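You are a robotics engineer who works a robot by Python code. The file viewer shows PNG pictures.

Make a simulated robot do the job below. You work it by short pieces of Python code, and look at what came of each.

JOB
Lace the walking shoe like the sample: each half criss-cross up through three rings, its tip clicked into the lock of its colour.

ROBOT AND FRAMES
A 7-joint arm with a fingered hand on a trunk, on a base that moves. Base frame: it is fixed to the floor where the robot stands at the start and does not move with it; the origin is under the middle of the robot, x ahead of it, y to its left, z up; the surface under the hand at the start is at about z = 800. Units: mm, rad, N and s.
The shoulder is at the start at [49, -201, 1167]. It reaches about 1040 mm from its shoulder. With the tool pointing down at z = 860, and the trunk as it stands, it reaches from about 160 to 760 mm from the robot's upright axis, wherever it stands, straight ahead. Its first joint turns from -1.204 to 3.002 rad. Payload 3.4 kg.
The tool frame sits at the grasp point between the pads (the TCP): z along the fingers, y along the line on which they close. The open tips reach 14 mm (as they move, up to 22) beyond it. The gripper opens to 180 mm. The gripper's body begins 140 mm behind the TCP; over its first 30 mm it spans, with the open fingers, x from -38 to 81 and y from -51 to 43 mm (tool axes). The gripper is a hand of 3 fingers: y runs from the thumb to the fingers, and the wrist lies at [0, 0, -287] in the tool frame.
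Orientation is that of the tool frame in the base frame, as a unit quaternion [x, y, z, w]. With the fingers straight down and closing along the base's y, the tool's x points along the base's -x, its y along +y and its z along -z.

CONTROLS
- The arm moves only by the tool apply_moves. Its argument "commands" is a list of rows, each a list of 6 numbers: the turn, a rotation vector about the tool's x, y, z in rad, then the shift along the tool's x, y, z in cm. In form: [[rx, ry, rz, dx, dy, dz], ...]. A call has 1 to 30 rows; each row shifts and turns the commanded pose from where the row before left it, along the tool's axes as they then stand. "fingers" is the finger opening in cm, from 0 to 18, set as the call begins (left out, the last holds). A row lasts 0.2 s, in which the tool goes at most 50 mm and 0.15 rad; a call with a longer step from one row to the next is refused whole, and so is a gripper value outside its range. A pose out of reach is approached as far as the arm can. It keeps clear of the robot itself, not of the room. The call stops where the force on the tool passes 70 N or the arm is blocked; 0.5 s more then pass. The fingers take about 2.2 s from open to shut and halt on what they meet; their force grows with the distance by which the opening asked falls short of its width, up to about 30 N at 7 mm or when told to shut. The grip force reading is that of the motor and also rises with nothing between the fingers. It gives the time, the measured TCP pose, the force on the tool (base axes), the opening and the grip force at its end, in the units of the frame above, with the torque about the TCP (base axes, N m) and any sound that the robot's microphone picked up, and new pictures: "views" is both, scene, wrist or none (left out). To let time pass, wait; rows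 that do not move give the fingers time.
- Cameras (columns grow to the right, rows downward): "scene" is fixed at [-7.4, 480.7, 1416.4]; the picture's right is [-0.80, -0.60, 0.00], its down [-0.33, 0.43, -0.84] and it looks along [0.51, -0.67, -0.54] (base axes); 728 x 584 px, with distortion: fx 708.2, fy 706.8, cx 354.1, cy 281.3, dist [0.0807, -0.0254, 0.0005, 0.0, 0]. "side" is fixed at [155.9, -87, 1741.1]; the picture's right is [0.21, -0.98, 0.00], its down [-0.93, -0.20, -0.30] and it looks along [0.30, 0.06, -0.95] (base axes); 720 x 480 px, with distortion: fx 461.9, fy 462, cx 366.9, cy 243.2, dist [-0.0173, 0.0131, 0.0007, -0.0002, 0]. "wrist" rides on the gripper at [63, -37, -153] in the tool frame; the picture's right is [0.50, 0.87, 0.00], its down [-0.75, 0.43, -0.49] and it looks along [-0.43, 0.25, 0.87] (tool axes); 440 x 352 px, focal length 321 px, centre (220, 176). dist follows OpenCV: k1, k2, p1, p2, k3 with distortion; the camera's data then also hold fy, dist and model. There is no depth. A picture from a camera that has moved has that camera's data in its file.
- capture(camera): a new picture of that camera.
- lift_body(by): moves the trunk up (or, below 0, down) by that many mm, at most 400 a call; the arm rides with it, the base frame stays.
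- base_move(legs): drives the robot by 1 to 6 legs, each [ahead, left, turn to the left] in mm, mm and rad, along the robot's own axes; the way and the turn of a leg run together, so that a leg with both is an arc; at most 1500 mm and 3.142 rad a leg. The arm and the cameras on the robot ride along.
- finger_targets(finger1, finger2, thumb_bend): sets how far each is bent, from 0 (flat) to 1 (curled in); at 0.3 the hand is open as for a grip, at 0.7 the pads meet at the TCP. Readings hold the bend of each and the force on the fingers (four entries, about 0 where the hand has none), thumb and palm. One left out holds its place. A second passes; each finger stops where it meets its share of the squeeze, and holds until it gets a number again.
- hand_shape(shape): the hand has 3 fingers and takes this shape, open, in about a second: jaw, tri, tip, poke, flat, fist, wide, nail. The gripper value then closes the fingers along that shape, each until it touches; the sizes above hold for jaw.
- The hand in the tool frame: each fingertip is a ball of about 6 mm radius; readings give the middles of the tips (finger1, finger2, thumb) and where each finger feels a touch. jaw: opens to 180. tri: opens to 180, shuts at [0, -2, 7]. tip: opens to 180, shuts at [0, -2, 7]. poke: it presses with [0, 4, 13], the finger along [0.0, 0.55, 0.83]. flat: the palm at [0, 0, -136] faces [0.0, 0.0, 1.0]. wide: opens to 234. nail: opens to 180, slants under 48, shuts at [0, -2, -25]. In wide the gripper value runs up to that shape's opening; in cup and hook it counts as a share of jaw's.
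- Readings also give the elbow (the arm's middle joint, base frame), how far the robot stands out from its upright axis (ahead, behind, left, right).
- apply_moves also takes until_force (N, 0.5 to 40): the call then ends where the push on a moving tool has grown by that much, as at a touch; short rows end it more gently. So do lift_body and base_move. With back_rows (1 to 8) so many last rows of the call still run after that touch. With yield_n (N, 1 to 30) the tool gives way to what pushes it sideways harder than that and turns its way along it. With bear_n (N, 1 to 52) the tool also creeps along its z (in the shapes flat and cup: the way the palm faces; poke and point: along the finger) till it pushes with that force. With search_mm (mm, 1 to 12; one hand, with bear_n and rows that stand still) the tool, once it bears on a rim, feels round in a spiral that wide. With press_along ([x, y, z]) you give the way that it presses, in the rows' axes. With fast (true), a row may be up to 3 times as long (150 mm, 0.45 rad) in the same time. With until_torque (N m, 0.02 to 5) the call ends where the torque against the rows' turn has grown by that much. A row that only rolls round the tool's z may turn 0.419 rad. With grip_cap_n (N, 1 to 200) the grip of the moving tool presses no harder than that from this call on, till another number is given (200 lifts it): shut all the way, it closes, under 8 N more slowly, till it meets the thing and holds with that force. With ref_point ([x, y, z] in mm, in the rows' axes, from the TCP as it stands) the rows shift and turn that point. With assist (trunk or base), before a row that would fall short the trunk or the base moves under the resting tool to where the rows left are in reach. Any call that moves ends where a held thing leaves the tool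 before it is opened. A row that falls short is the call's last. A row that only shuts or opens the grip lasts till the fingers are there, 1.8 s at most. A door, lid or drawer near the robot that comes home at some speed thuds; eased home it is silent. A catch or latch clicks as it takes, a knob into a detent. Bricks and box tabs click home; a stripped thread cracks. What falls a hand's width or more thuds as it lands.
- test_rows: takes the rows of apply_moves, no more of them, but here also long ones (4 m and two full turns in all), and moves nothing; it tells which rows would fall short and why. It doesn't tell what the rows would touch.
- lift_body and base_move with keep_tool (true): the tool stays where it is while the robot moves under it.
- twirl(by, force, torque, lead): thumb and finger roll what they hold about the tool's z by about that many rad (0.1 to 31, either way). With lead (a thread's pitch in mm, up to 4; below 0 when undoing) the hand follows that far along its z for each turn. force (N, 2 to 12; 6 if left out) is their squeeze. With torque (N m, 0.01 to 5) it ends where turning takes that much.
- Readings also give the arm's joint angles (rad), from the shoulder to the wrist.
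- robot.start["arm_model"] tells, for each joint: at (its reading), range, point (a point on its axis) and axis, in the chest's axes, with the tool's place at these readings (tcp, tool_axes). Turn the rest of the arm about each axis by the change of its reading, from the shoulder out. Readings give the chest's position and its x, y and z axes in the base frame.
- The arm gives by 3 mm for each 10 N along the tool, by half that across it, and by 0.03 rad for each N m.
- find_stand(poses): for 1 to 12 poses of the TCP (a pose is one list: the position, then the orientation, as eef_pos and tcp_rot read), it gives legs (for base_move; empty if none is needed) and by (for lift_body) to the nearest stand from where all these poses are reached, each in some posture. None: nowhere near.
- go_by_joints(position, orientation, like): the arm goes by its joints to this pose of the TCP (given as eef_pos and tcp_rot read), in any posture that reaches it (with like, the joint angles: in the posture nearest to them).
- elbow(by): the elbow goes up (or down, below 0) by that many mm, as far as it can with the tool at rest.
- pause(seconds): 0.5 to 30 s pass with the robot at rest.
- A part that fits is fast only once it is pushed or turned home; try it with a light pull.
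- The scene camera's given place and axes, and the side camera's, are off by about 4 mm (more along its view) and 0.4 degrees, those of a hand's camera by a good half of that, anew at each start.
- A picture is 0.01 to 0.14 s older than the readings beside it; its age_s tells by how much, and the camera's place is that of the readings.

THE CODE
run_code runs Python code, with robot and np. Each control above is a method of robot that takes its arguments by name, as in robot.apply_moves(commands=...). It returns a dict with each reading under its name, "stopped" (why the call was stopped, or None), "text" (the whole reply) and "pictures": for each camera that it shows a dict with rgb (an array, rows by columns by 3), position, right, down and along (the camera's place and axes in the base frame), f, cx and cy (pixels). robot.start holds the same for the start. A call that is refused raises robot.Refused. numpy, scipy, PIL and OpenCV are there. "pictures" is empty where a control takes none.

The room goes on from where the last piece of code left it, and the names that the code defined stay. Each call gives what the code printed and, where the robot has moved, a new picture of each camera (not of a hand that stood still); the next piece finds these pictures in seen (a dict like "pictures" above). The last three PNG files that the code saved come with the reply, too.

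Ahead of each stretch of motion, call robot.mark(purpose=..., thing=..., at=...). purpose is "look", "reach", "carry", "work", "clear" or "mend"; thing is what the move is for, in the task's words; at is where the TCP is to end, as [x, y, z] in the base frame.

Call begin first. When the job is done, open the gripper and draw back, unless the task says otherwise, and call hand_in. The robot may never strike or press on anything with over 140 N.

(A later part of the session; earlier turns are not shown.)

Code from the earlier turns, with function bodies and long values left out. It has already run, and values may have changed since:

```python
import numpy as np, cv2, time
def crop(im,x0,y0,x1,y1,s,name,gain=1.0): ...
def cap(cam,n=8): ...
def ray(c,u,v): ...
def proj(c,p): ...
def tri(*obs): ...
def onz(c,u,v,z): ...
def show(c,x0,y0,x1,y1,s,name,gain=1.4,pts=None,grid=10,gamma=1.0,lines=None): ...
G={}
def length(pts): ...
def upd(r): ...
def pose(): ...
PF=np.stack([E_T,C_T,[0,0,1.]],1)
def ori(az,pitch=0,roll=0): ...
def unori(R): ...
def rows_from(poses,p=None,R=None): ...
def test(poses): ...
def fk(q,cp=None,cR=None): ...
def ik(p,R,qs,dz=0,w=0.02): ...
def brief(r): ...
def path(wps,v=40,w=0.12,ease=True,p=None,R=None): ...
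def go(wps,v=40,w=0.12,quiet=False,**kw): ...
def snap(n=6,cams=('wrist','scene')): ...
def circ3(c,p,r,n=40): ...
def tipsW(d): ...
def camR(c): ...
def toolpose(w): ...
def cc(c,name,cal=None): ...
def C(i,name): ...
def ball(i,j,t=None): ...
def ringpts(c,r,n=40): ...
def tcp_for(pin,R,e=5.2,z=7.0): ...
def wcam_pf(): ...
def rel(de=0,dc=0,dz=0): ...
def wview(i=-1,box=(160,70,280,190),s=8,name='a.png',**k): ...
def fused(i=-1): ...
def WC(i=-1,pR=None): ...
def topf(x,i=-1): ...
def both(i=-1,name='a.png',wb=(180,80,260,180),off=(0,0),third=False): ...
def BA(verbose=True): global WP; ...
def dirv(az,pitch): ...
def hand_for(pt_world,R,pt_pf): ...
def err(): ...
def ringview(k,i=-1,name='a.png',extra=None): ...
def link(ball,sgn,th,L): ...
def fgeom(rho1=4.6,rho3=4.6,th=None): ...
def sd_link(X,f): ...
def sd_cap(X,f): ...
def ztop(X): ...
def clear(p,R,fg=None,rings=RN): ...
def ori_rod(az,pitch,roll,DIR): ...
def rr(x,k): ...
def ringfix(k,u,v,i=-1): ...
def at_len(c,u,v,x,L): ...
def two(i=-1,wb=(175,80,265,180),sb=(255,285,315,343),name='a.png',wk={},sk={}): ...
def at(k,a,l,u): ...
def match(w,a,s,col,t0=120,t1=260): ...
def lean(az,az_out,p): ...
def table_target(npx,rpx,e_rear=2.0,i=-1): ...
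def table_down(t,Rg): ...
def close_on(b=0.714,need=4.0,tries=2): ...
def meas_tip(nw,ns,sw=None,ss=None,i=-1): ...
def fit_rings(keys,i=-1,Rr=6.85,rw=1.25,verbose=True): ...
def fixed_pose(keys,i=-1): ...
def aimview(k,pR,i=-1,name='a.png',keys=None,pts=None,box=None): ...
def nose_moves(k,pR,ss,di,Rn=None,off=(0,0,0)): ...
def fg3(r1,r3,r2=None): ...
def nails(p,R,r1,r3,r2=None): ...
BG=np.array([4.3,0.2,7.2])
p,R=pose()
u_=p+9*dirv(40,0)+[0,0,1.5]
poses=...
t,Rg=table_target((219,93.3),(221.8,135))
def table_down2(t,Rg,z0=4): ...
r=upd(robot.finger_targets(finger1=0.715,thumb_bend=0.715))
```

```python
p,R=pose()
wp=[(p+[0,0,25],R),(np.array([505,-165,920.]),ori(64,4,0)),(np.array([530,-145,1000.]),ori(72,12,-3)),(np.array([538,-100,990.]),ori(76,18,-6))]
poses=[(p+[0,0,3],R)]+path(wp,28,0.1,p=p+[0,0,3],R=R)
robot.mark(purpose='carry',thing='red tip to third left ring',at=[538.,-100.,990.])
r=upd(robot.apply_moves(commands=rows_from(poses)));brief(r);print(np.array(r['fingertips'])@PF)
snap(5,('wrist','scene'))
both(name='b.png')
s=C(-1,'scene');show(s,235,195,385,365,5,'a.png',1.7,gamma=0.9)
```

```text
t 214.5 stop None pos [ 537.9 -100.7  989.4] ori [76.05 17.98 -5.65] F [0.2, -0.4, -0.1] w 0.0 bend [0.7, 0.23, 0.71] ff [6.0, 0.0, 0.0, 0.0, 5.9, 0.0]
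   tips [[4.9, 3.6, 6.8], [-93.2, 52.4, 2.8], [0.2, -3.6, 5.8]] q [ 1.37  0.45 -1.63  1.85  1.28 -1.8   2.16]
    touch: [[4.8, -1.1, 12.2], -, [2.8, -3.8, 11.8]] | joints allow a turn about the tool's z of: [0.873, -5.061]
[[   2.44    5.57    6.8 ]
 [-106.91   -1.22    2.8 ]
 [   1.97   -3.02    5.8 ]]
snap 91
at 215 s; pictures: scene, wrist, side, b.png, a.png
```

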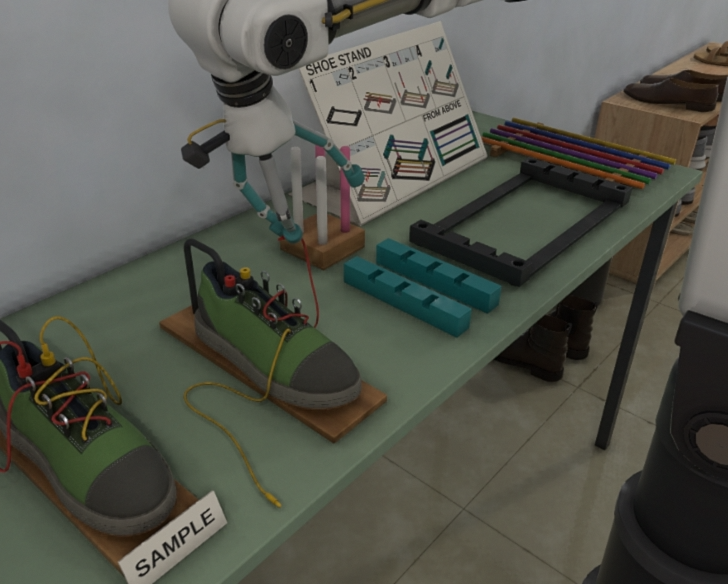

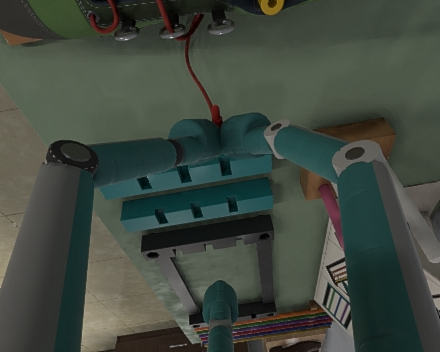

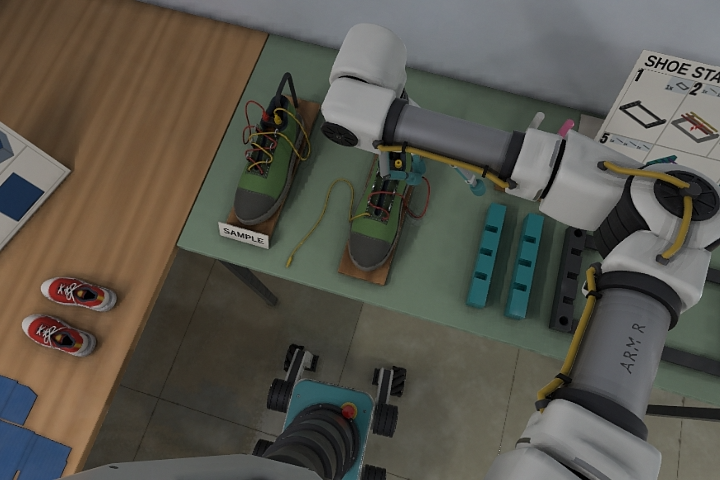

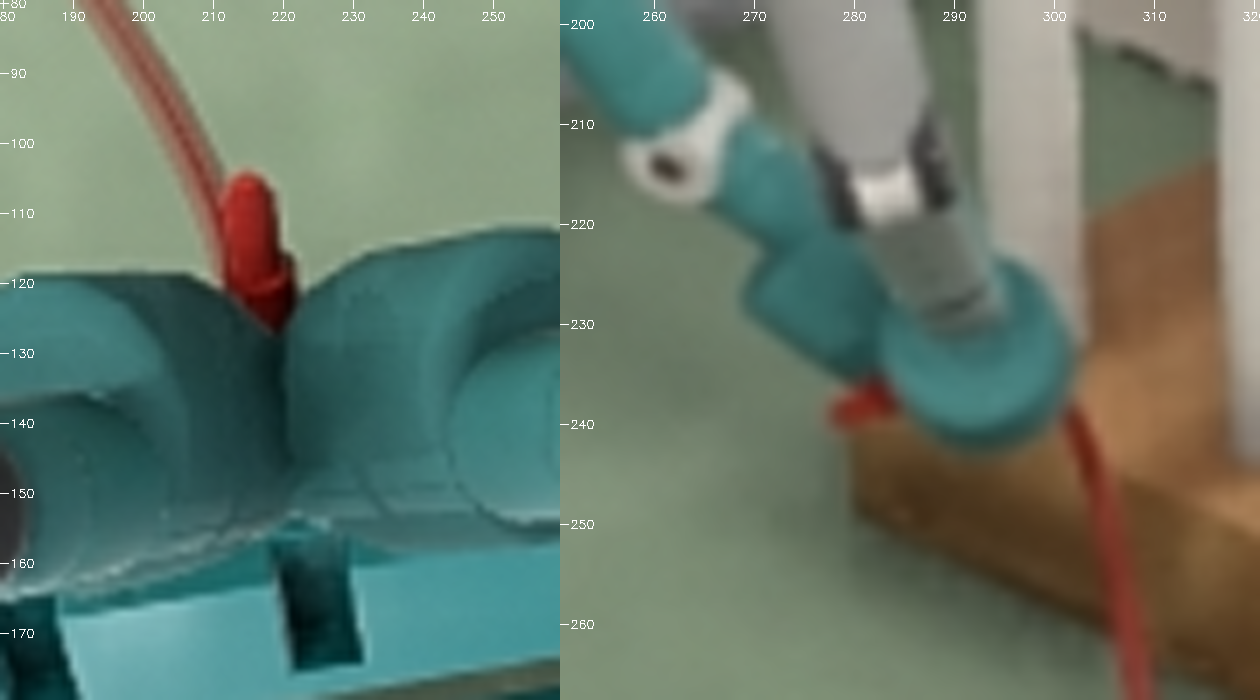

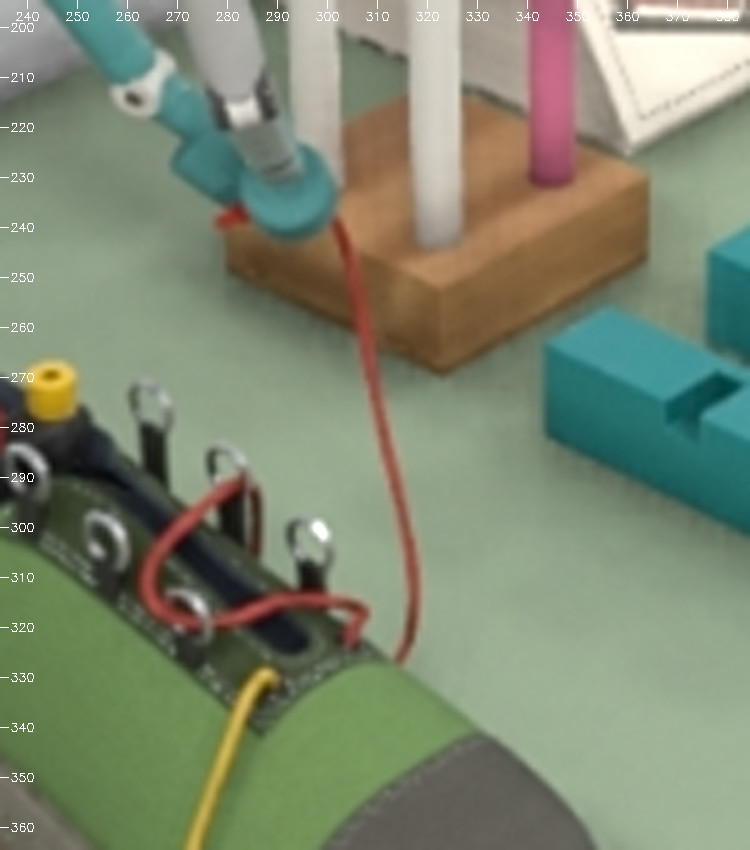

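```python
NOSE=meas_tip((214.5,104.6),(277.8,239.2),(216.5,119),(283,237.3))
REAR=np.array([3.0,0.8,13.8]);DIR=(NOSE-REAR)/np.linalg.norm(NOSE-REAR);print(DIR,np.degrees(np.arcsin(-DIR[2])),np.linalg.norm(NOSE-REAR))
for azr in (76,82):
  for pitr in (-10,-4):
    for ro in (-6,-12):
        Ri=ori_rod(azr,pitr,ro,DIR);di=dirv(azr,pitr);out=[]
        for s_ in (-7,12,14):
            p_,R_=hand_for(G['L3']+s_*di,Ri,NOSE);c_=clear(p_,R_,fg=fg3(6,3.6,108),rings=['L2','L3','R2','R3','lockR','lockY']);out.append([v[0] for v in c_.values()])
        print(azr,pitr,ro,np.round(unori(Ri)),out)
```

```text
nose [24.5  -2.27  7.04] [0.2, 0.2]
step [16.   -1.29 10.53] [0.3, 0.3] 9.239016315197388 [ 0.92 -0.11 -0.38]
[ 0.95 -0.13 -0.3 ] 17.276221811902847 22.748188595612994
76 -10 -6 [67.  7. -5.] [[14.6, 15.0, 12.8, 5.8, 18.0, 14.1, 7.6], [11.6, 0.5, 30.2, 23.6, 13.1, 22.8, 11.1], [11.9, -1.0, 32.1, 25.5, 13.2, 24.0, 11.9]]
76 -10 -12 [ 65.   6. -10.] [[12.1, 14.9, 12.4, 5.7, 20.1, 16.2, 7.9], [9.9, 0.3, 30.0, 23.7, 14.9, 23.9, 11.5], [10.3, -1.2, 31.9, 25.6, 14.9, 25.0, 12.3]]
76 -4 -6 [67. 13. -6.] [[15.0, 14.7, 14.2, 5.6, 18.5, 15.8, 10.5], [12.0, 0.1, 31.0, 24.2, 13.4, 23.6, 12.3], [12.2, -1.4, 32.9, 26.2, 13.3, 24.9, 12.9]]
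76 -4 -12 [ 65.  12. -12.] [[12.5, 14.7, 13.7, 5.7, 20.6, 17.7, 10.8], [10.3, 0.0, 30.7, 24.3, 15.2, 24.7, 12.6], [10.6, -1.5, 32.6, 26.3, 15.1, 25.8, 13.2]]
82 -10 -6 [73.  7. -5.] [[16.2, 15.5, 14.3, 5.8, 15.9, 12.3, 7.5], [12.0, 0.9, 30.2, 23.9, 12.5, 22.6, 11.2], [12.1, -0.6, 32.0, 25.8, 12.7, 24.0, 12.0]]
82 -10 -12 [ 71.   6. -10.] [[13.7, 15.4, 13.8, 5.8, 18.1, 14.1, 7.5], [10.2, 0.8, 29.9, 23.8, 14.2, 23.4, 11.2], [10.4, -0.7, 31.7, 25.8, 14.4, 24.7, 11.9]]
82 -4 -6 [73. 13. -6.] [[16.4, 15.1, 15.6, 5.6, 16.7, 14.1, 10.5], [12.2, 0.5, 31.0, 24.5, 12.9, 23.4, 12.4], [12.3, -1.1, 32.7, 26.5, 13.1, 24.7, 12.9]]
82 -4 -12 [ 71.  12. -12.] [[13.9, 15.1, 15.0, 5.7, 18.7, 15.7, 10.4], [10.3, 0.4, 30.6, 24.5, 14.6, 24.1, 12.3], [10.5, -1.1, 32.4, 26.5, 14.7, 25.4, 12.9]]
at 215 s; pictures: none, as the robot has not moved
```

```python
di=dirv(80,-5);Ri=ori_rod(80,-5,-7,DIR);print(unori(Ri))
E0=err()
wp=[hand_for(at('L3',-10,-28,34)-E0,Ri,NOSE),hand_for(at('L3',-10,-13,16)-E0,Ri,NOSE),hand_for(at('L3',-9,-10,3)-E0,Ri,NOSE)]
poses=path(wp,14,0.1)+[hand_for(at('L3',-5,-8,0.5)-E0,Ri,NOSE),hand_for(G['L3']-6*di-E0,Ri,NOSE)]
for p_,R_ in poses[-5:]: print(np.round(p_),[v[0] for v in clear(p_,R_,fg=fg3(6,3.6,108),rings=['L2','L3','R2','R3','lockR','lockY']).values()])
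robot.mark(purpose='carry',thing='red tip to third left ring',at=[float(x) for x in poses[-1][0]])
r=upd(robot.apply_moves(commands=rows_from(poses)));brief(r)
snap(5,('wrist','scene'))
pR=fixed_pose(['L1','L2','L3'])
aimview('L3',pR,keys=['L1','L2','L3'],box=(140,55,300,190))
s=C(-1,'scene');show(s,210,250,310,335,11,'b.png',1.8,gamma=0.9,pts=proj(s,pR[0]+pR[1]@PF@NOSE))
```

```text
[70.36 11.44 -6.36]
[538. -59. 955.] [36.2, 35.2, 21.1, 13.3, 41.1, 34.0, 33.3]
[539. -54. 945.] [24.9, 25.8, 13.6, 5.9, 31.0, 26.4, 21.8]
[540. -53. 939.] [19.4, 22.1, 10.5, 3.8, 26.0, 22.5, 15.7]
[544. -51. 936.] [16.7, 18.1, 12.7, 4.8, 21.1, 18.3, 12.2]
[548. -49. 935.] [15.7, 14.0, 16.4, 6.9, 17.1, 14.9, 10.7]
t 217.0 stop None pos [545.6 -48.9 933.2] ori [70.75 11.39 -6.46] F [1.0, 0.3, 0.4] w 0.0 bend [0.7, 0.23, 0.71] ff [6.1, 0.0, 0.0, 0.0, 6.1, 0.0]
   tips [[4.1, 2.5, 6.7], [-93.2, 52.4, 2.8], [0.2, -3.6, 5.8]] q [ 1.28  0.38 -1.64  1.75  1.19 -1.67  2.25]
    touch: [[5.2, -0.7, 12.3], -, [3.3, -3.9, 12.2]] | joints allow a turn about the tool's z of: [0.873, -5.236]
snap 92
rings seen shifted by (cam) [ 0.19  0.05 -0.23] world [0.19 0.05 0.23] score 141.9
nose rel ring [-2.56 -5.84 -0.54]
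at 217 s; pictures: scene, wrist, side, a.png, b.png
```

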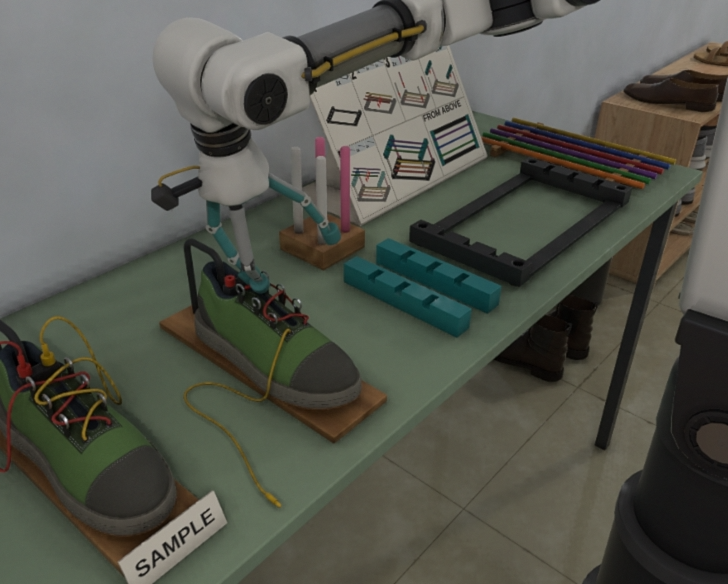

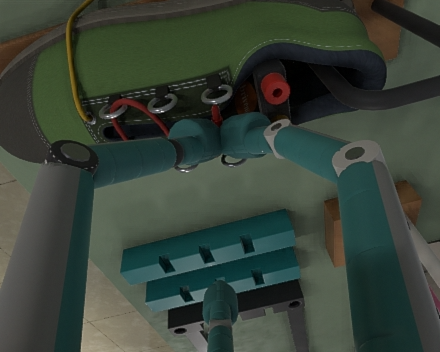

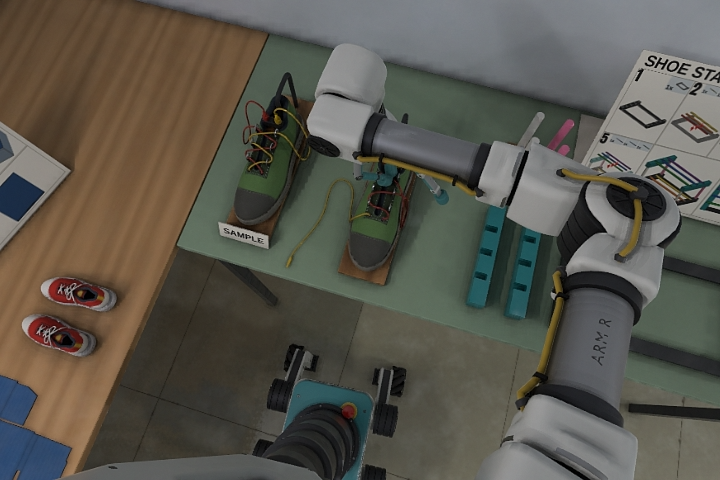

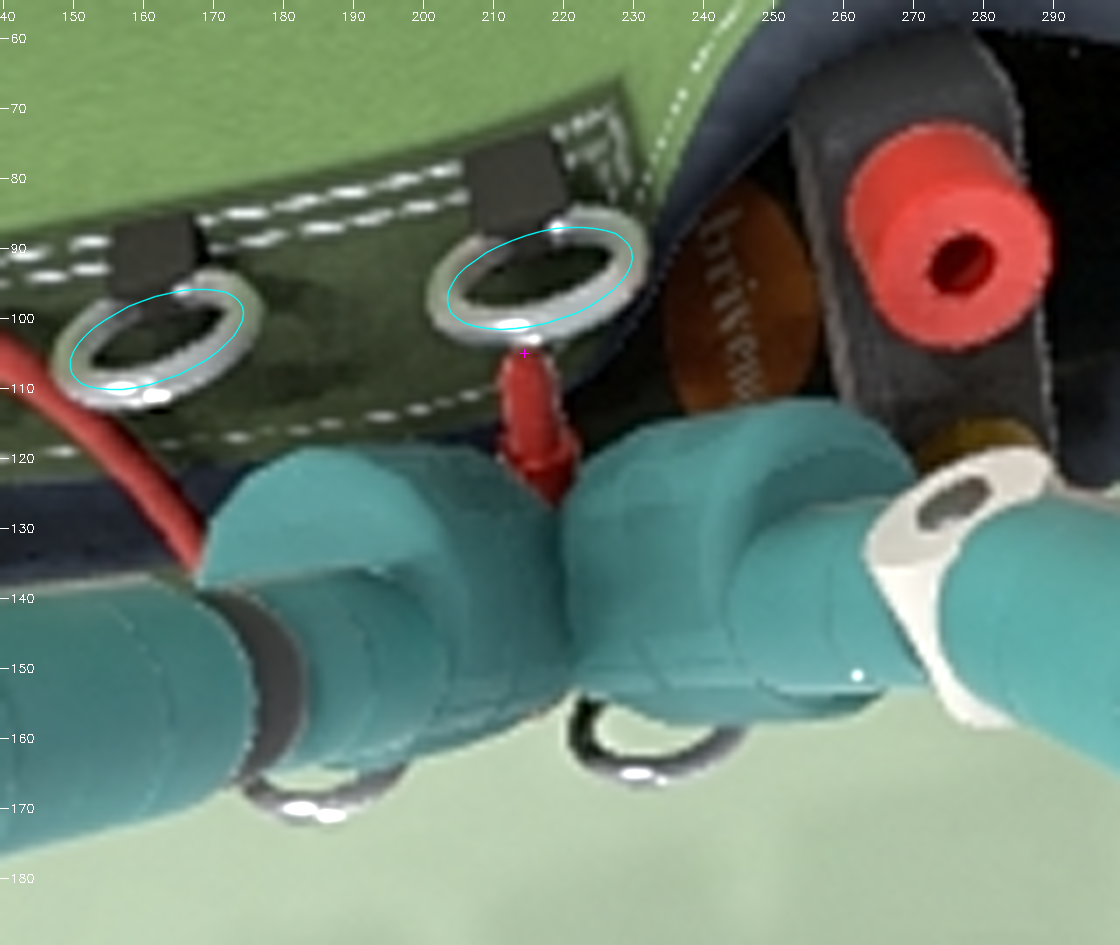

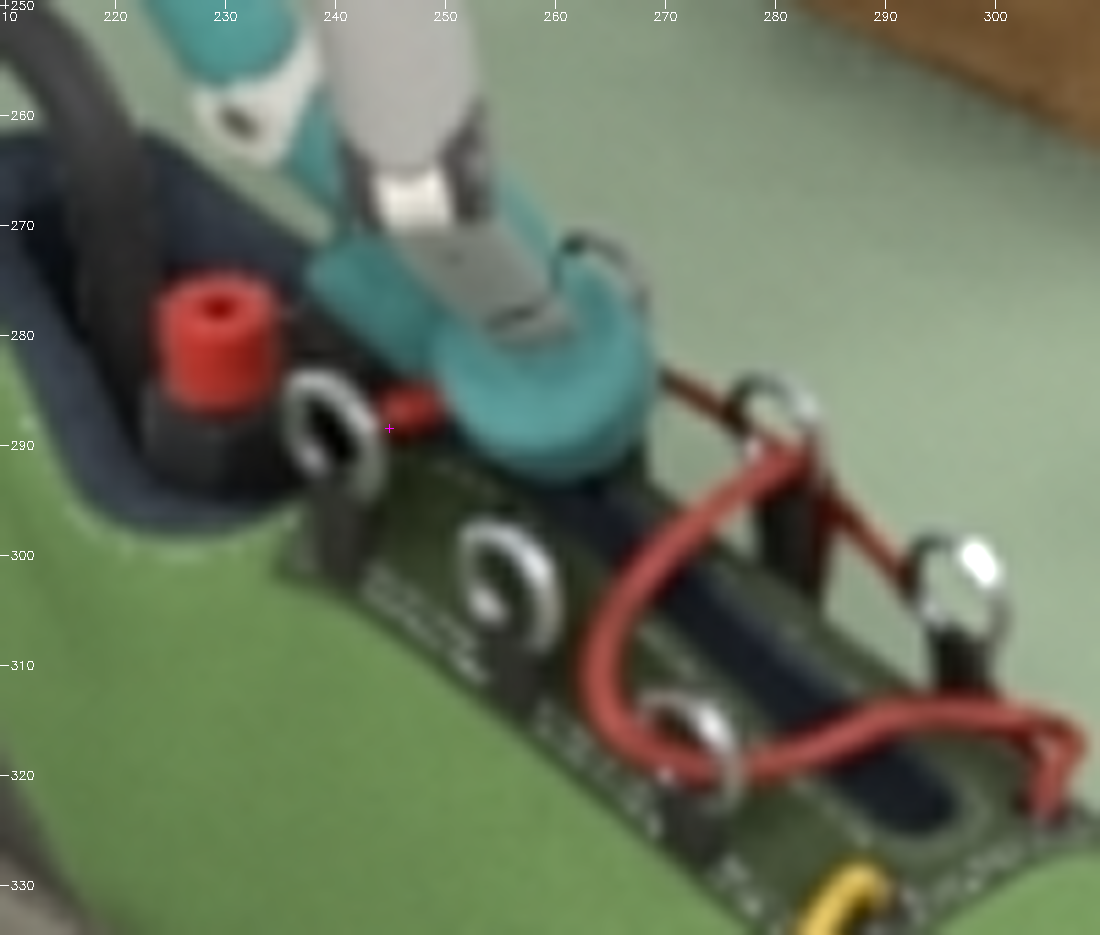

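```python
P=nose_moves('L3',pR,[-4.5,-2],di,off=(0,0,-0.7))+nose_moves('L3',pR,[1,4,7,9.5],di,off=(0,0,-1.0))+nose_moves('L3',pR,[11.2],di,off=(0,0,-1.4))
robot.mark(purpose='work',thing='red tip through third left ring',at=[float(x) for x in P[-1][0]])
r=upd(robot.apply_moves(commands=rows_from(P),until_force=2.5));brief(r)
snap(5,('wrist','scene'))
pR=fixed_pose(['L1','L2','L3'])
aimview('L3',pR,keys=['L1','L2','L3'],box=(140,75,300,190))
s=C(-1,'scene');show(s,215,260,285,320,15,'b.png',1.8,gamma=0.9,pts=proj(s,pR[0]+pR[1]@PF@NOSE))
```

```text
t 218.9 stop None pos [552.3 -32.  935.2] ori [70.75 11.39 -6.46] F [-0.4, -0.4, -0.4] w 0.0 bend [0.7, 0.23, 0.71] ff [6.2, 0.1, 0.0, 0.0, 6.3, 0.0]
   tips [[4.1, 2.5, 6.7], [-93.2, 52.4, 2.8], [0.2, -3.6, 5.8]] q [ 1.28  0.33 -1.63  1.7   1.19 -1.67  2.25]
    touch: [[5.0, -1.0, 12.2], -, [3.5, -4.1, 11.4]] | joints allow a turn about the tool's z of: [0.873, -5.236]
snap 93
rings seen shifted by (cam) [ 0.56  0.07 -0.51] world [0.57 0.11 0.49] score 46.5
nose rel ring [ 2.   11.65  0.27]
at 219 s; pictures: scene, wrist, side, a.png, b.png
```

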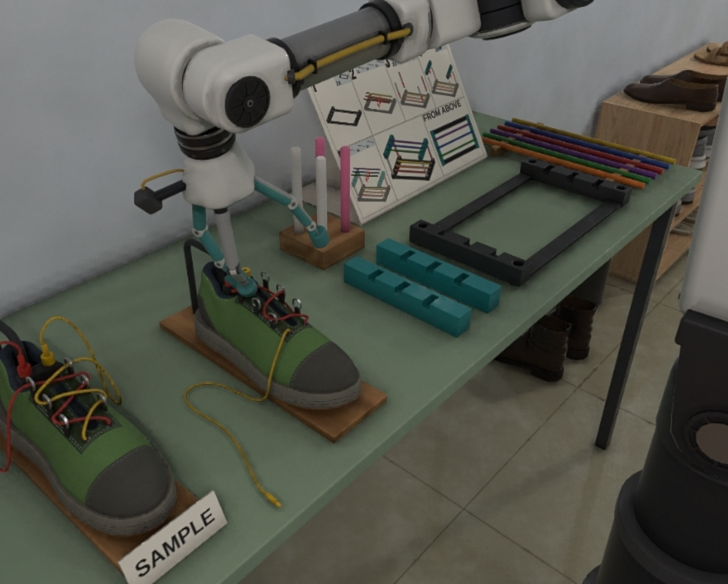

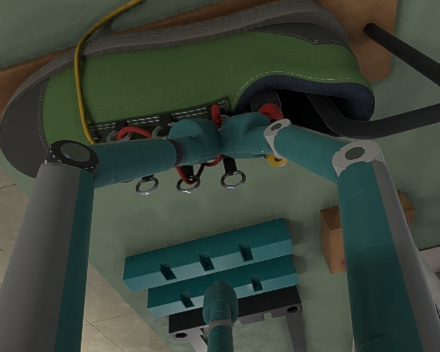

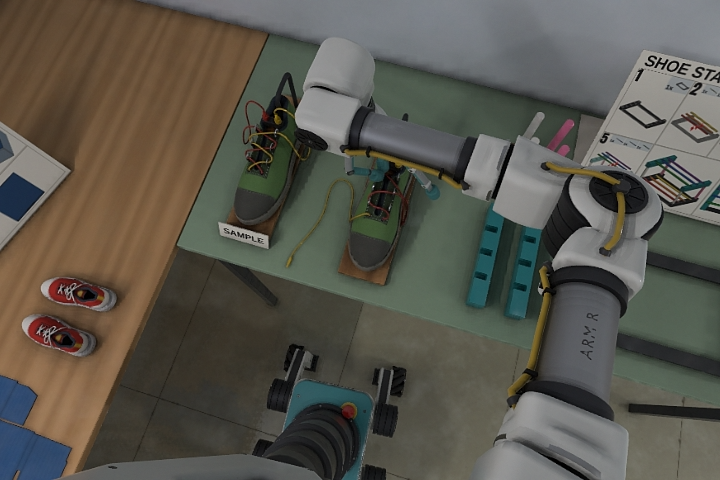

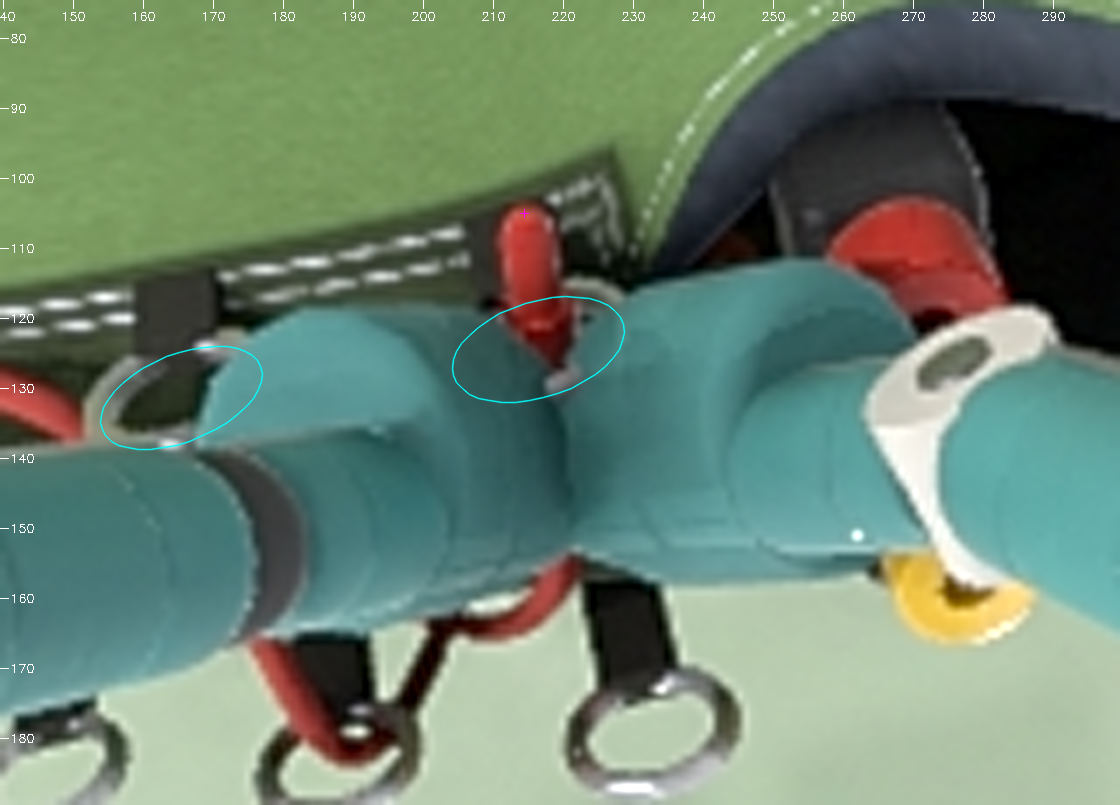

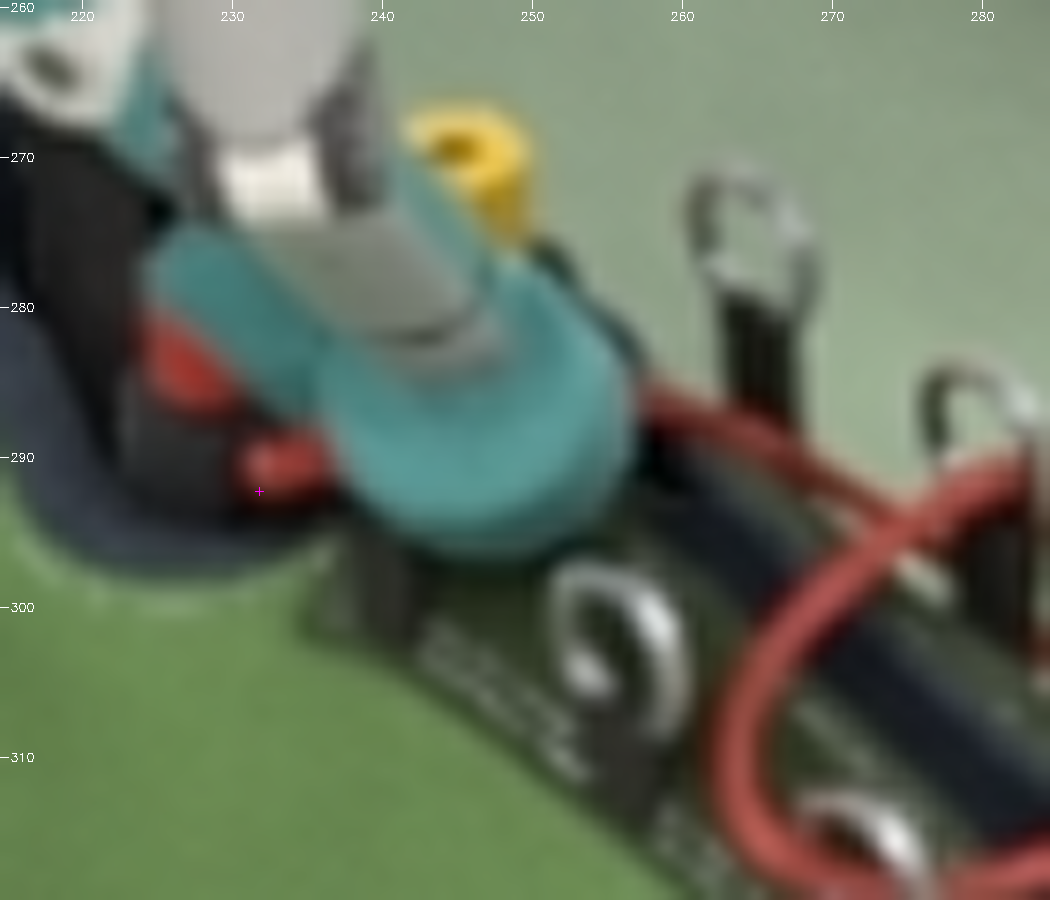

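```python
r=upd(robot.finger_targets(finger1=0.692,thumb_bend=0.692));brief(r);print(np.array(r['fingertips'])@PF)
snap(5,('wrist','scene'))
pR=fixed_pose(['L2','L3','R2','R3'])
aimview('L3',pR,keys=['L2','L3','R2','R3'],box=(160,85,280,195))
s=C(-1,'scene');show(s,215,260,285,320,15,'b.png',1.8,gamma=0.9)
print('balls',rr(pR[0]+pR[1]@PF@BG,'L3'))
```

```text
t 220.2 stop None pos [552.5 -31.9 935.1] ori [70.75 11.39 -6.46] F [-0.6, -0.5, -0.3] w 0.0 bend [0.69, 0.23, 0.73] ff [0.0, 0.0, 0.0, 0.0, 0.1, 0.0]
   tips [[6.5, 5.2, 7.6], [-93.2, 52.4, 2.8], [0.3, -3.4, 5.5]] q [ 1.28  0.33 -1.63  1.7   1.19 -1.67  2.24]
    mean force: [-0.65, -0.87, 0.32]
[[   3.03    7.75    7.6 ]
 [-106.91   -1.22    2.8 ]
 [   1.96   -2.79    5.5 ]]
snap 94
rings seen shifted by (cam) [ 0.16 -0.72  0.18] world [ 0.35  0.33 -0.59] score 86.1
nose rel ring [ 2.48 11.52  0.71]
balls [-0.36 -8.21  4.81]
at 221 s; pictures: scene, wrist, side, a.png, b.png
```

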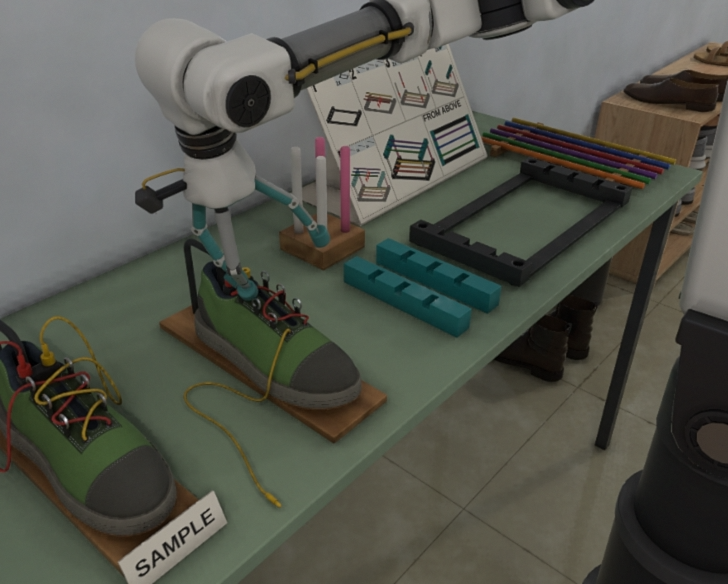

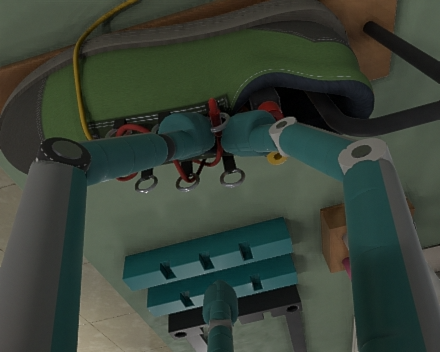

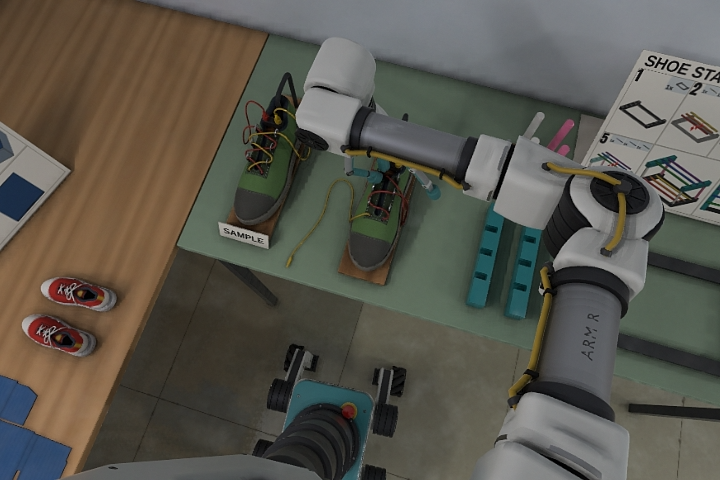

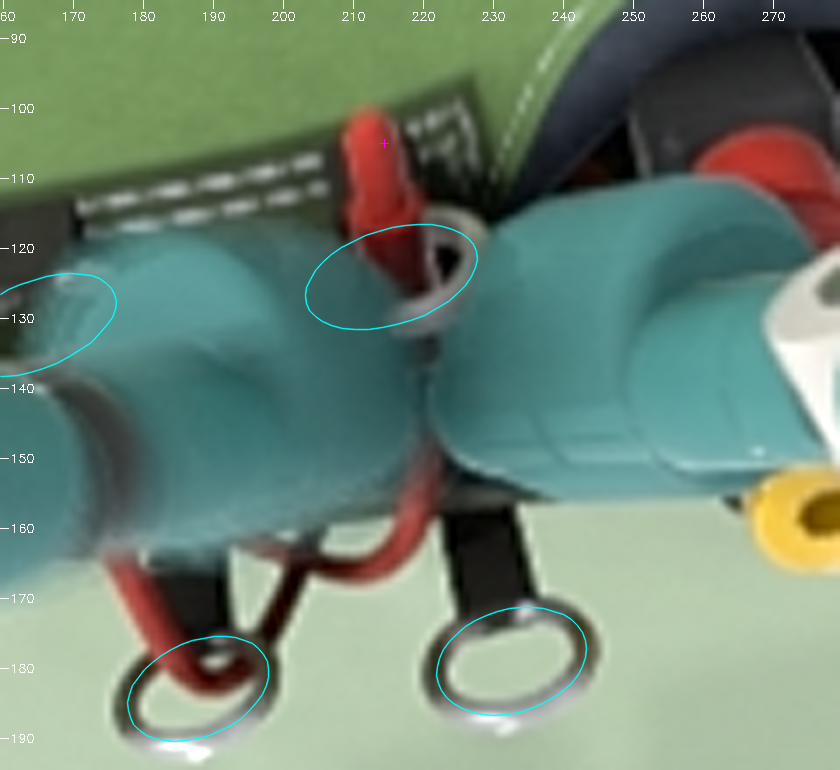

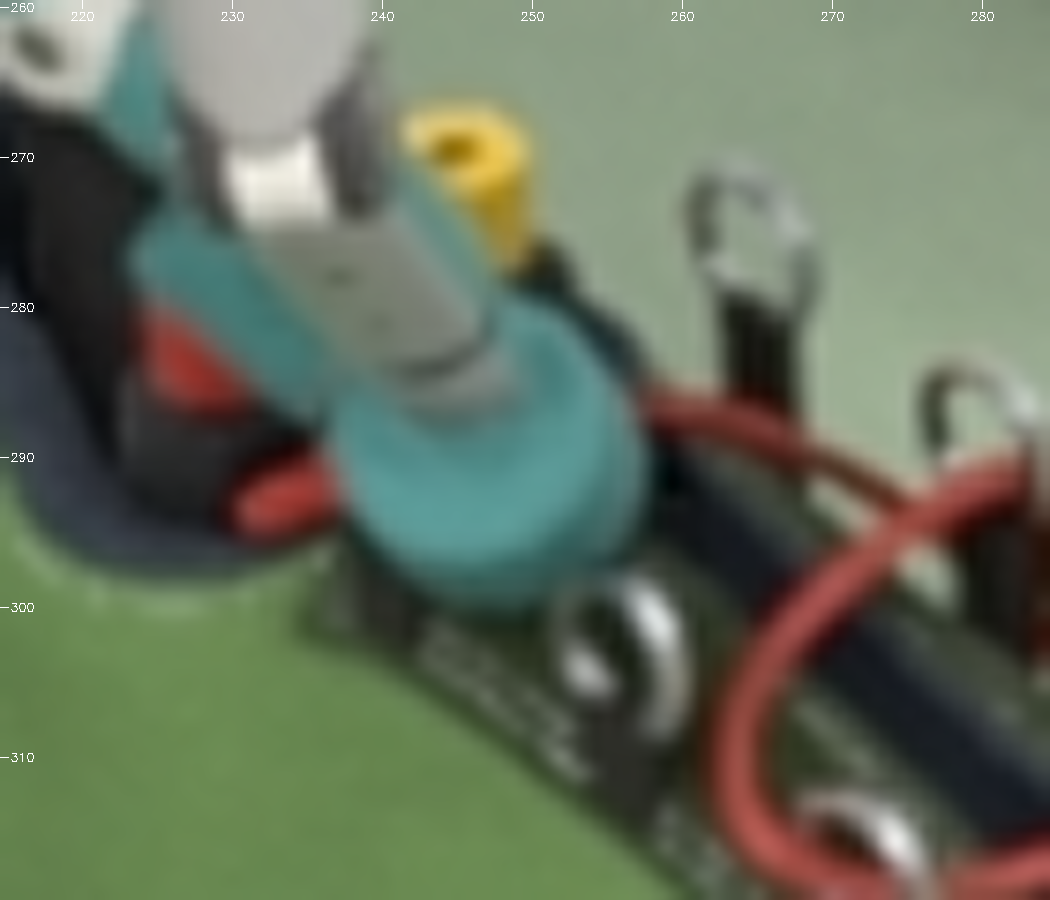

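```python
snap(5,('wrist','scene'))
pR=fixed_pose(['L2','L3','R2','R3']);w=WC(-1,pR)
aimview('L3',pR,keys=['L2','L3','R2','R3'],box=(175,90,265,175))
s=C(-1,'scene')
n,e=tri((w,211.3,99.8),(s,230.2,294.5));print(rr(n,'L3'),e)
for up in (0,-2,-4): print(up,rr(onz(w,221.5,147,G['L3'][2]+up),'L3'),rr(onz(w,214.5,115,G['L3'][2]+up),'L3'))
for uv in ((259,287),(264,287.5),(270,290)): print(uv,[np.round(rr(onz(s,*uv,G['L3'][2]+up),'L3'),1) for up in (-2,-5,-8)])
```

```text
snap 95
rings seen shifted by (cam) [ 0.07 -0.55  0.32] world [ 0.19  0.16 -0.59] score 86.3
nose rel ring [ 2.45 10.48  1.33]
[ 1.81 13.53 -1.27] [1.0, 1.0]
0 [ -0.57 -17.48   0.  ] [0.9 4.  0. ]
-2 [ -0.7  -18.94  -2.  ] [ 0.79  2.83 -2.  ]
-4 [ -0.82 -20.41  -4.  ] [ 0.69  1.65 -4.  ]
(259, 287) [array([-11.6, -21.3,  -2. ]), array([ -8. , -24.3,  -5. ]), array([ -4.5, -27.2,  -8. ])]
(264, 287.5) [array([-17.2, -24.8,  -2. ]), array([-13.7, -27.7,  -5. ]), array([-10.2, -30.7,  -8. ])]
(270, 290) [array([-27.1, -25.9,  -2. ]), array([-23.6, -28.9,  -5. ]), array([-20.2, -31.8,  -8. ])]
at 221 s; pictures: a.png
```

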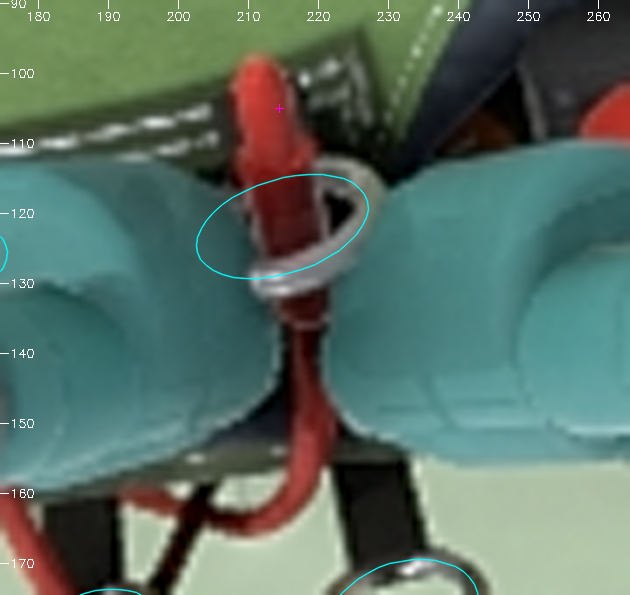

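```python
show(s,222,278,252,303,30,'a.png',1.8,gamma=0.9)
n,e=tri((w,211,97.6),(s,230,294.7));print(rr(n,'L3'),e)
for x in at_len(w,218.3,136.2,n,24.7): print('rear',rr(x,'L3'))
print('balls',rr(pR[0]+pR[1]@PF@BG,'L3'), pR[0]-pose()[0])
for up in (-3,-6,-9): print(up,[np.round(rr(onz(w,*uv,G['L3'][2]+up),'L3'),1) for uv in ((218,142),(219.5,150),(217,160),(210,164))])
print(ztop(np.array([at('L3',a_,l_,0) for a_,l_ in ((0,-15),(7,-15),(-7,-15),(7,-8),(0,-21))]))-G['L3'][2])
```

```text
[ 1.87 14.21 -1.56] [0.7, 0.7]
rear [ -0.56 -10.36  -0.98]
rear [ 0.82  4.72 21.22]
balls [-0.39 -9.26  5.43] [-0.43 -1.43  1.07]
-3 [array([ -1.8, -15.6,  -3. ]), array([ -2.4, -21.4,  -3. ]), array([ -5.7, -28.2,  -3. ]), array([-10.5, -29.8,  -3. ])]
-6 [array([ -2.1, -17.7,  -6. ]), array([ -2.6, -23.6,  -6. ]), array([ -6. , -30.5,  -6. ]), array([-10.9, -32.2,  -6. ])]
-9 [array([ -2.3, -19.8,  -9. ]), array([ -2.9, -25.9,  -9. ]), array([ -6.3, -32.9,  -9. ]), array([-11.3, -34.6,  -9. ])]
[-11.44 -11.44 -12.76 -13.49 -10.9 ]
at 221 s; pictures: a.png
```

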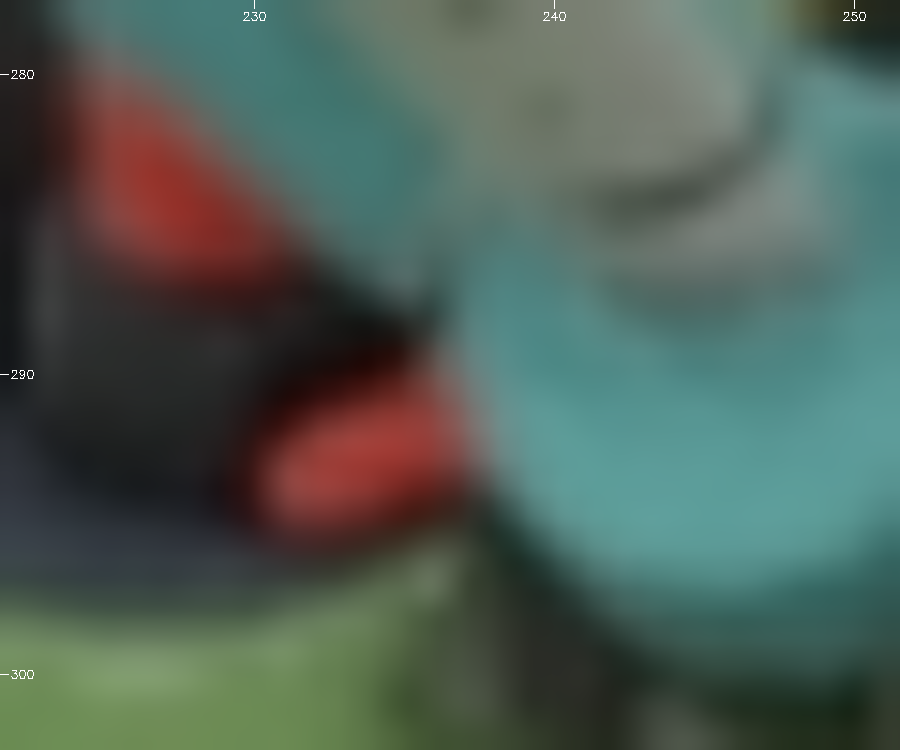

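```python
E0=pR[0]-pose()[0]
W=[((-1.0,-13,5.2),73,8),((-1.5,-16.5,3.5),76,4),((-1.6,-17,0.5),78,0),((-1.6,-16.8,-1.4),79,-3)]
wp=[hand_for(at('L3',*o)-E0,ori(a_,pi_,-6),BG) for o,a_,pi_ in W]
W2=[((-1.3,-14.5,-1.6),79,-4),((-1.0,-12,-1.6),79,-5),((-0.7,-10,-1.5),79,-6),((-0.5,-8.6,-1.3),79,-7),((-0.4,-7.6,-1.1),79,-7)]
BN=np.array([3.6,0.2,7.1])
wq=[hand_for(at('L3',*o)-E0,ori(a_,pi_,-6),BN) for o,a_,pi_ in W2]
for p_,R_ in wp+wq: print([v[0] for v in clear(p_+E0,R_,fg=fg3(8,8,108),rings=['L2','L3','R3','lockR','lockY']).values()],nails(p_+E0,R_,8,8))
robot.mark(purpose='work',thing='red tip through third left ring',at=[float(x) for x in wq[-1][0]])
r=upd(robot.apply_moves(commands=rows_from(wp),until_force=2.0));brief(r)
r=upd(robot.finger_targets(finger1=0.699,thumb_bend=0.699));brief(r)
snap(4,('wrist',))
pR=fixed_pose(['L2','L3','R2','R3'])
aimview('L3',pR,keys=['L2','L3','R2','R3'],box=(160,80,280,195))
print('balls',rr(pR[0]+pR[1]@PF@BN,'L3'))
```

```text
[10.6, 3.6, 19.9, 12.0, 18.8, 11.4] [array([ 9.8, 10. ]), array([10.4, 10.3])]
[10.8, 7.0, 16.6, 12.1, 16.7, 9.4] [array([7.6, 8. ]), array([8.1, 7.9])]
[9.4, 7.5, 16.3, 10.8, 15.5, 6.4] [array([4.9, 4.7]), array([4.8, 5.2])]
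[8.6, 7.5, 16.6, 9.9, 15.0, 4.5] [array([3.4, 2.6]), array([2.7, 3.6])]
[7.1, 4.7, 19.5, 8.8, 16.6, 4.6] [array([4. , 2.3]), array([2.6, 4.4])]
[6.2, 2.5, 22.0, 8.3, 18.1, 5.0] [array([5.1, 2.6]), array([3. , 5.5])]
[5.9, 0.6, 23.9, 8.1, 19.4, 5.5] [array([6.2, 3. ]), array([3.5, 6.7])]
[5.9, -0.7, 25.3, 8.1, 20.3, 6.0] [array([7.3, 3.5]), array([4.1, 7.8])]
[5.9, -1.6, 26.3, 8.2, 21.0, 6.5] [array([8.1, 4. ]), array([4.6, 8.6])]
t 222.6 stop stopped in row 4: the force on the tool changed by as much as was asked; the commanded pose now lies on the row's line, as far along as the tool got pos [550.6 -39.4 928.7] ori [78.2  -2.01 -5.9 ] F [1.1, 0.9, 2.6] w 2.0 bend [0.69, 0.23, 0.69] ff [0.1, 0.0, 0.1, 0.0, 2.0, 0.1]
   tips [[6.8, 4.6, 7.6], [-93.2, 52.4, 2.8], [0.1, -11.9, 8.9]] q [ 1.24  0.53 -1.6   1.87  1.12 -1.44  2.11]
    touch: [-, -, [-4.5, -13.0, 16.0]] | joints allow a turn about the tool's z of: [1.396, -5.236] | stopped in row 4: the force on the tool changed by as much as was asked; the commanded pose now lies on the row's line, as far along as the tool got
t 223.6 stop None pos [550.3 -40.2 929. ] ori [77.79 -1.02 -6.07] F [-0.4, 0.0, -0.5] w 0.2 bend [0.69, 0.23, 0.69] ff [0.0, 0.0, 0.0, 0.0, 0.0, 0.0]
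   tips [[6.8, 4.6, 7.6], [-93.2, 52.4, 2.8], [-0.5, -8.5, 6.8]] q [ 1.24  0.52 -1.6   1.87  1.12 -1.46  2.12]
    mean force: [0.05, 0.07, 0.22]
snap 96
rings seen shifted by (cam) [-0.45 -0.01 -0.21] world [-0.43  0.21  0.13] score 97.4
nose rel ring [-1.33  5.   -0.59]
balls [ -1.88 -16.04  -0.79]
at 224 s; pictures: scene, wrist, side, a.png
```

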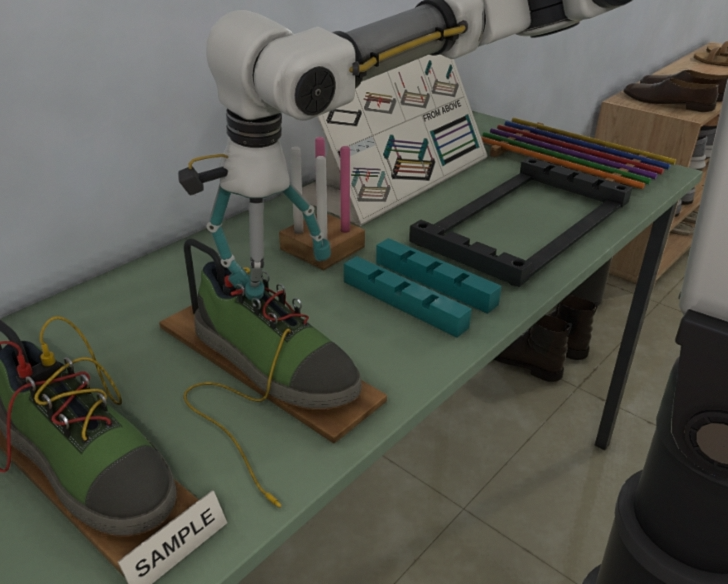

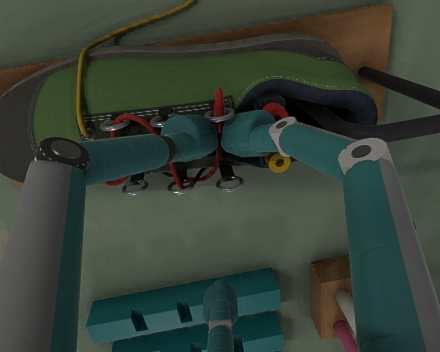

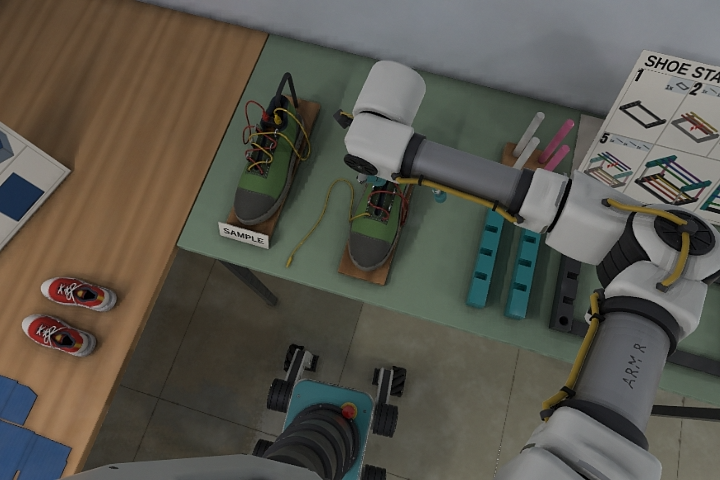

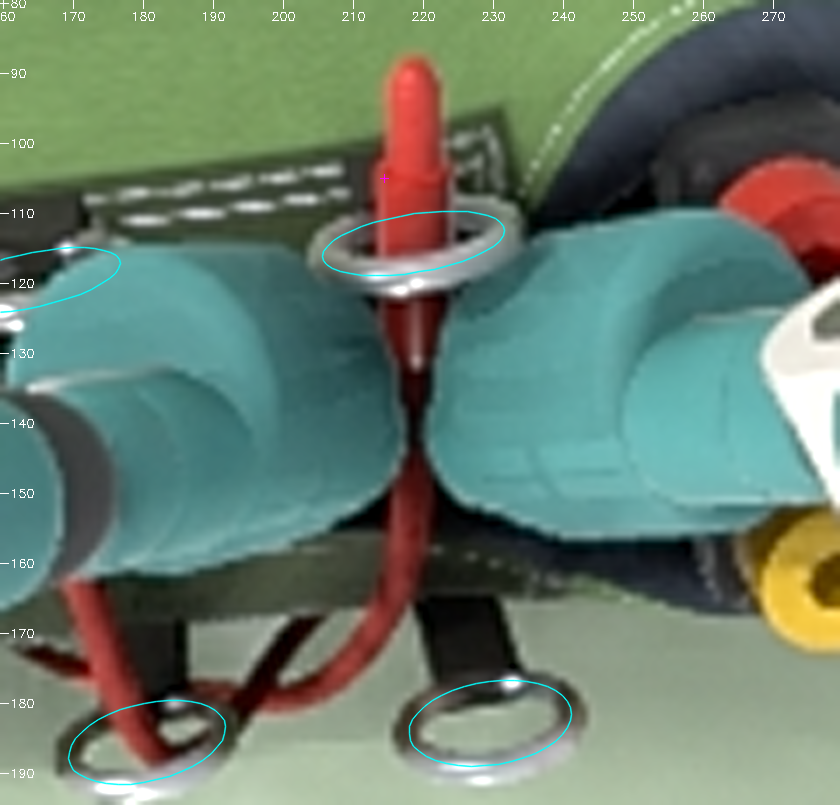

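```python
E0=pR[0]-pose()[0]
W2=[((-1.6,-14,-0.6),78,-2),((-1.3,-11.8,-0.7),78,-3),((-1.0,-10,-0.8),78,-4),((-0.8,-8.8,-0.8),78,-5),((-0.7,-7.9,-0.7),78,-5),((-0.6,-7.3,-0.7),78,-5)]
wq=[hand_for(at('L3',*o)-E0,ori(a_,pi_,-6),BN) for o,a_,pi_ in W2]
r=upd(robot.apply_moves(commands=rows_from(wq),until_force=1.8));brief(r)
snap(4,('wrist','scene'))
pR=fixed_pose(['L2','L3','R2','R3']);w=WC(-1,pR)
aimview('L3',pR,keys=['L2','L3','R2','R3'],box=(160,80,280,205))
print('balls',rr(pR[0]+pR[1]@PF@BN,'L3'))
s=C(-1,'scene');show(s,215,270,265,310,20,'b.png',1.8,gamma=0.9)
```

```text
t 225.5 stop stopped in row 6: the force on the tool changed by as much as was asked; the commanded pose now lies on the row's line, as far along as the tool got pos [552.4 -36.5 929.1] ori [78.15 -4.74 -6.34] F [-1.2, -1.3, 0.3] w 0.2 bend [0.69, 0.23, 0.7] ff [0.1, 0.0, 0.0, 0.0, 1.6, 0.1]
   tips [[6.8, 4.6, 7.6], [-93.2, 52.4, 2.8], [0.4, -8.2, 8.3]] q [ 1.22  0.55 -1.58  1.89  1.11 -1.4   2.11]
    touch: [-, -, [4.9, -11.6, 7.5]] | joints allow a turn about the tool's z of: [1.571, -5.236] | stopped in row 6: the force on the tool changed by as much as was asked; the commanded pose now lies on the row's line, as far along as the tool got
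snap 97
rings seen shifted by (cam) [0.42 0.66 0.27] world [ 0.26 -0.79  0.08] score 53.6
nose rel ring [ 0.18 11.7   0.64]
balls [-0.2  -9.29 -0.88]
at 226 s; pictures: scene, wrist, side, a.png, b.png
```

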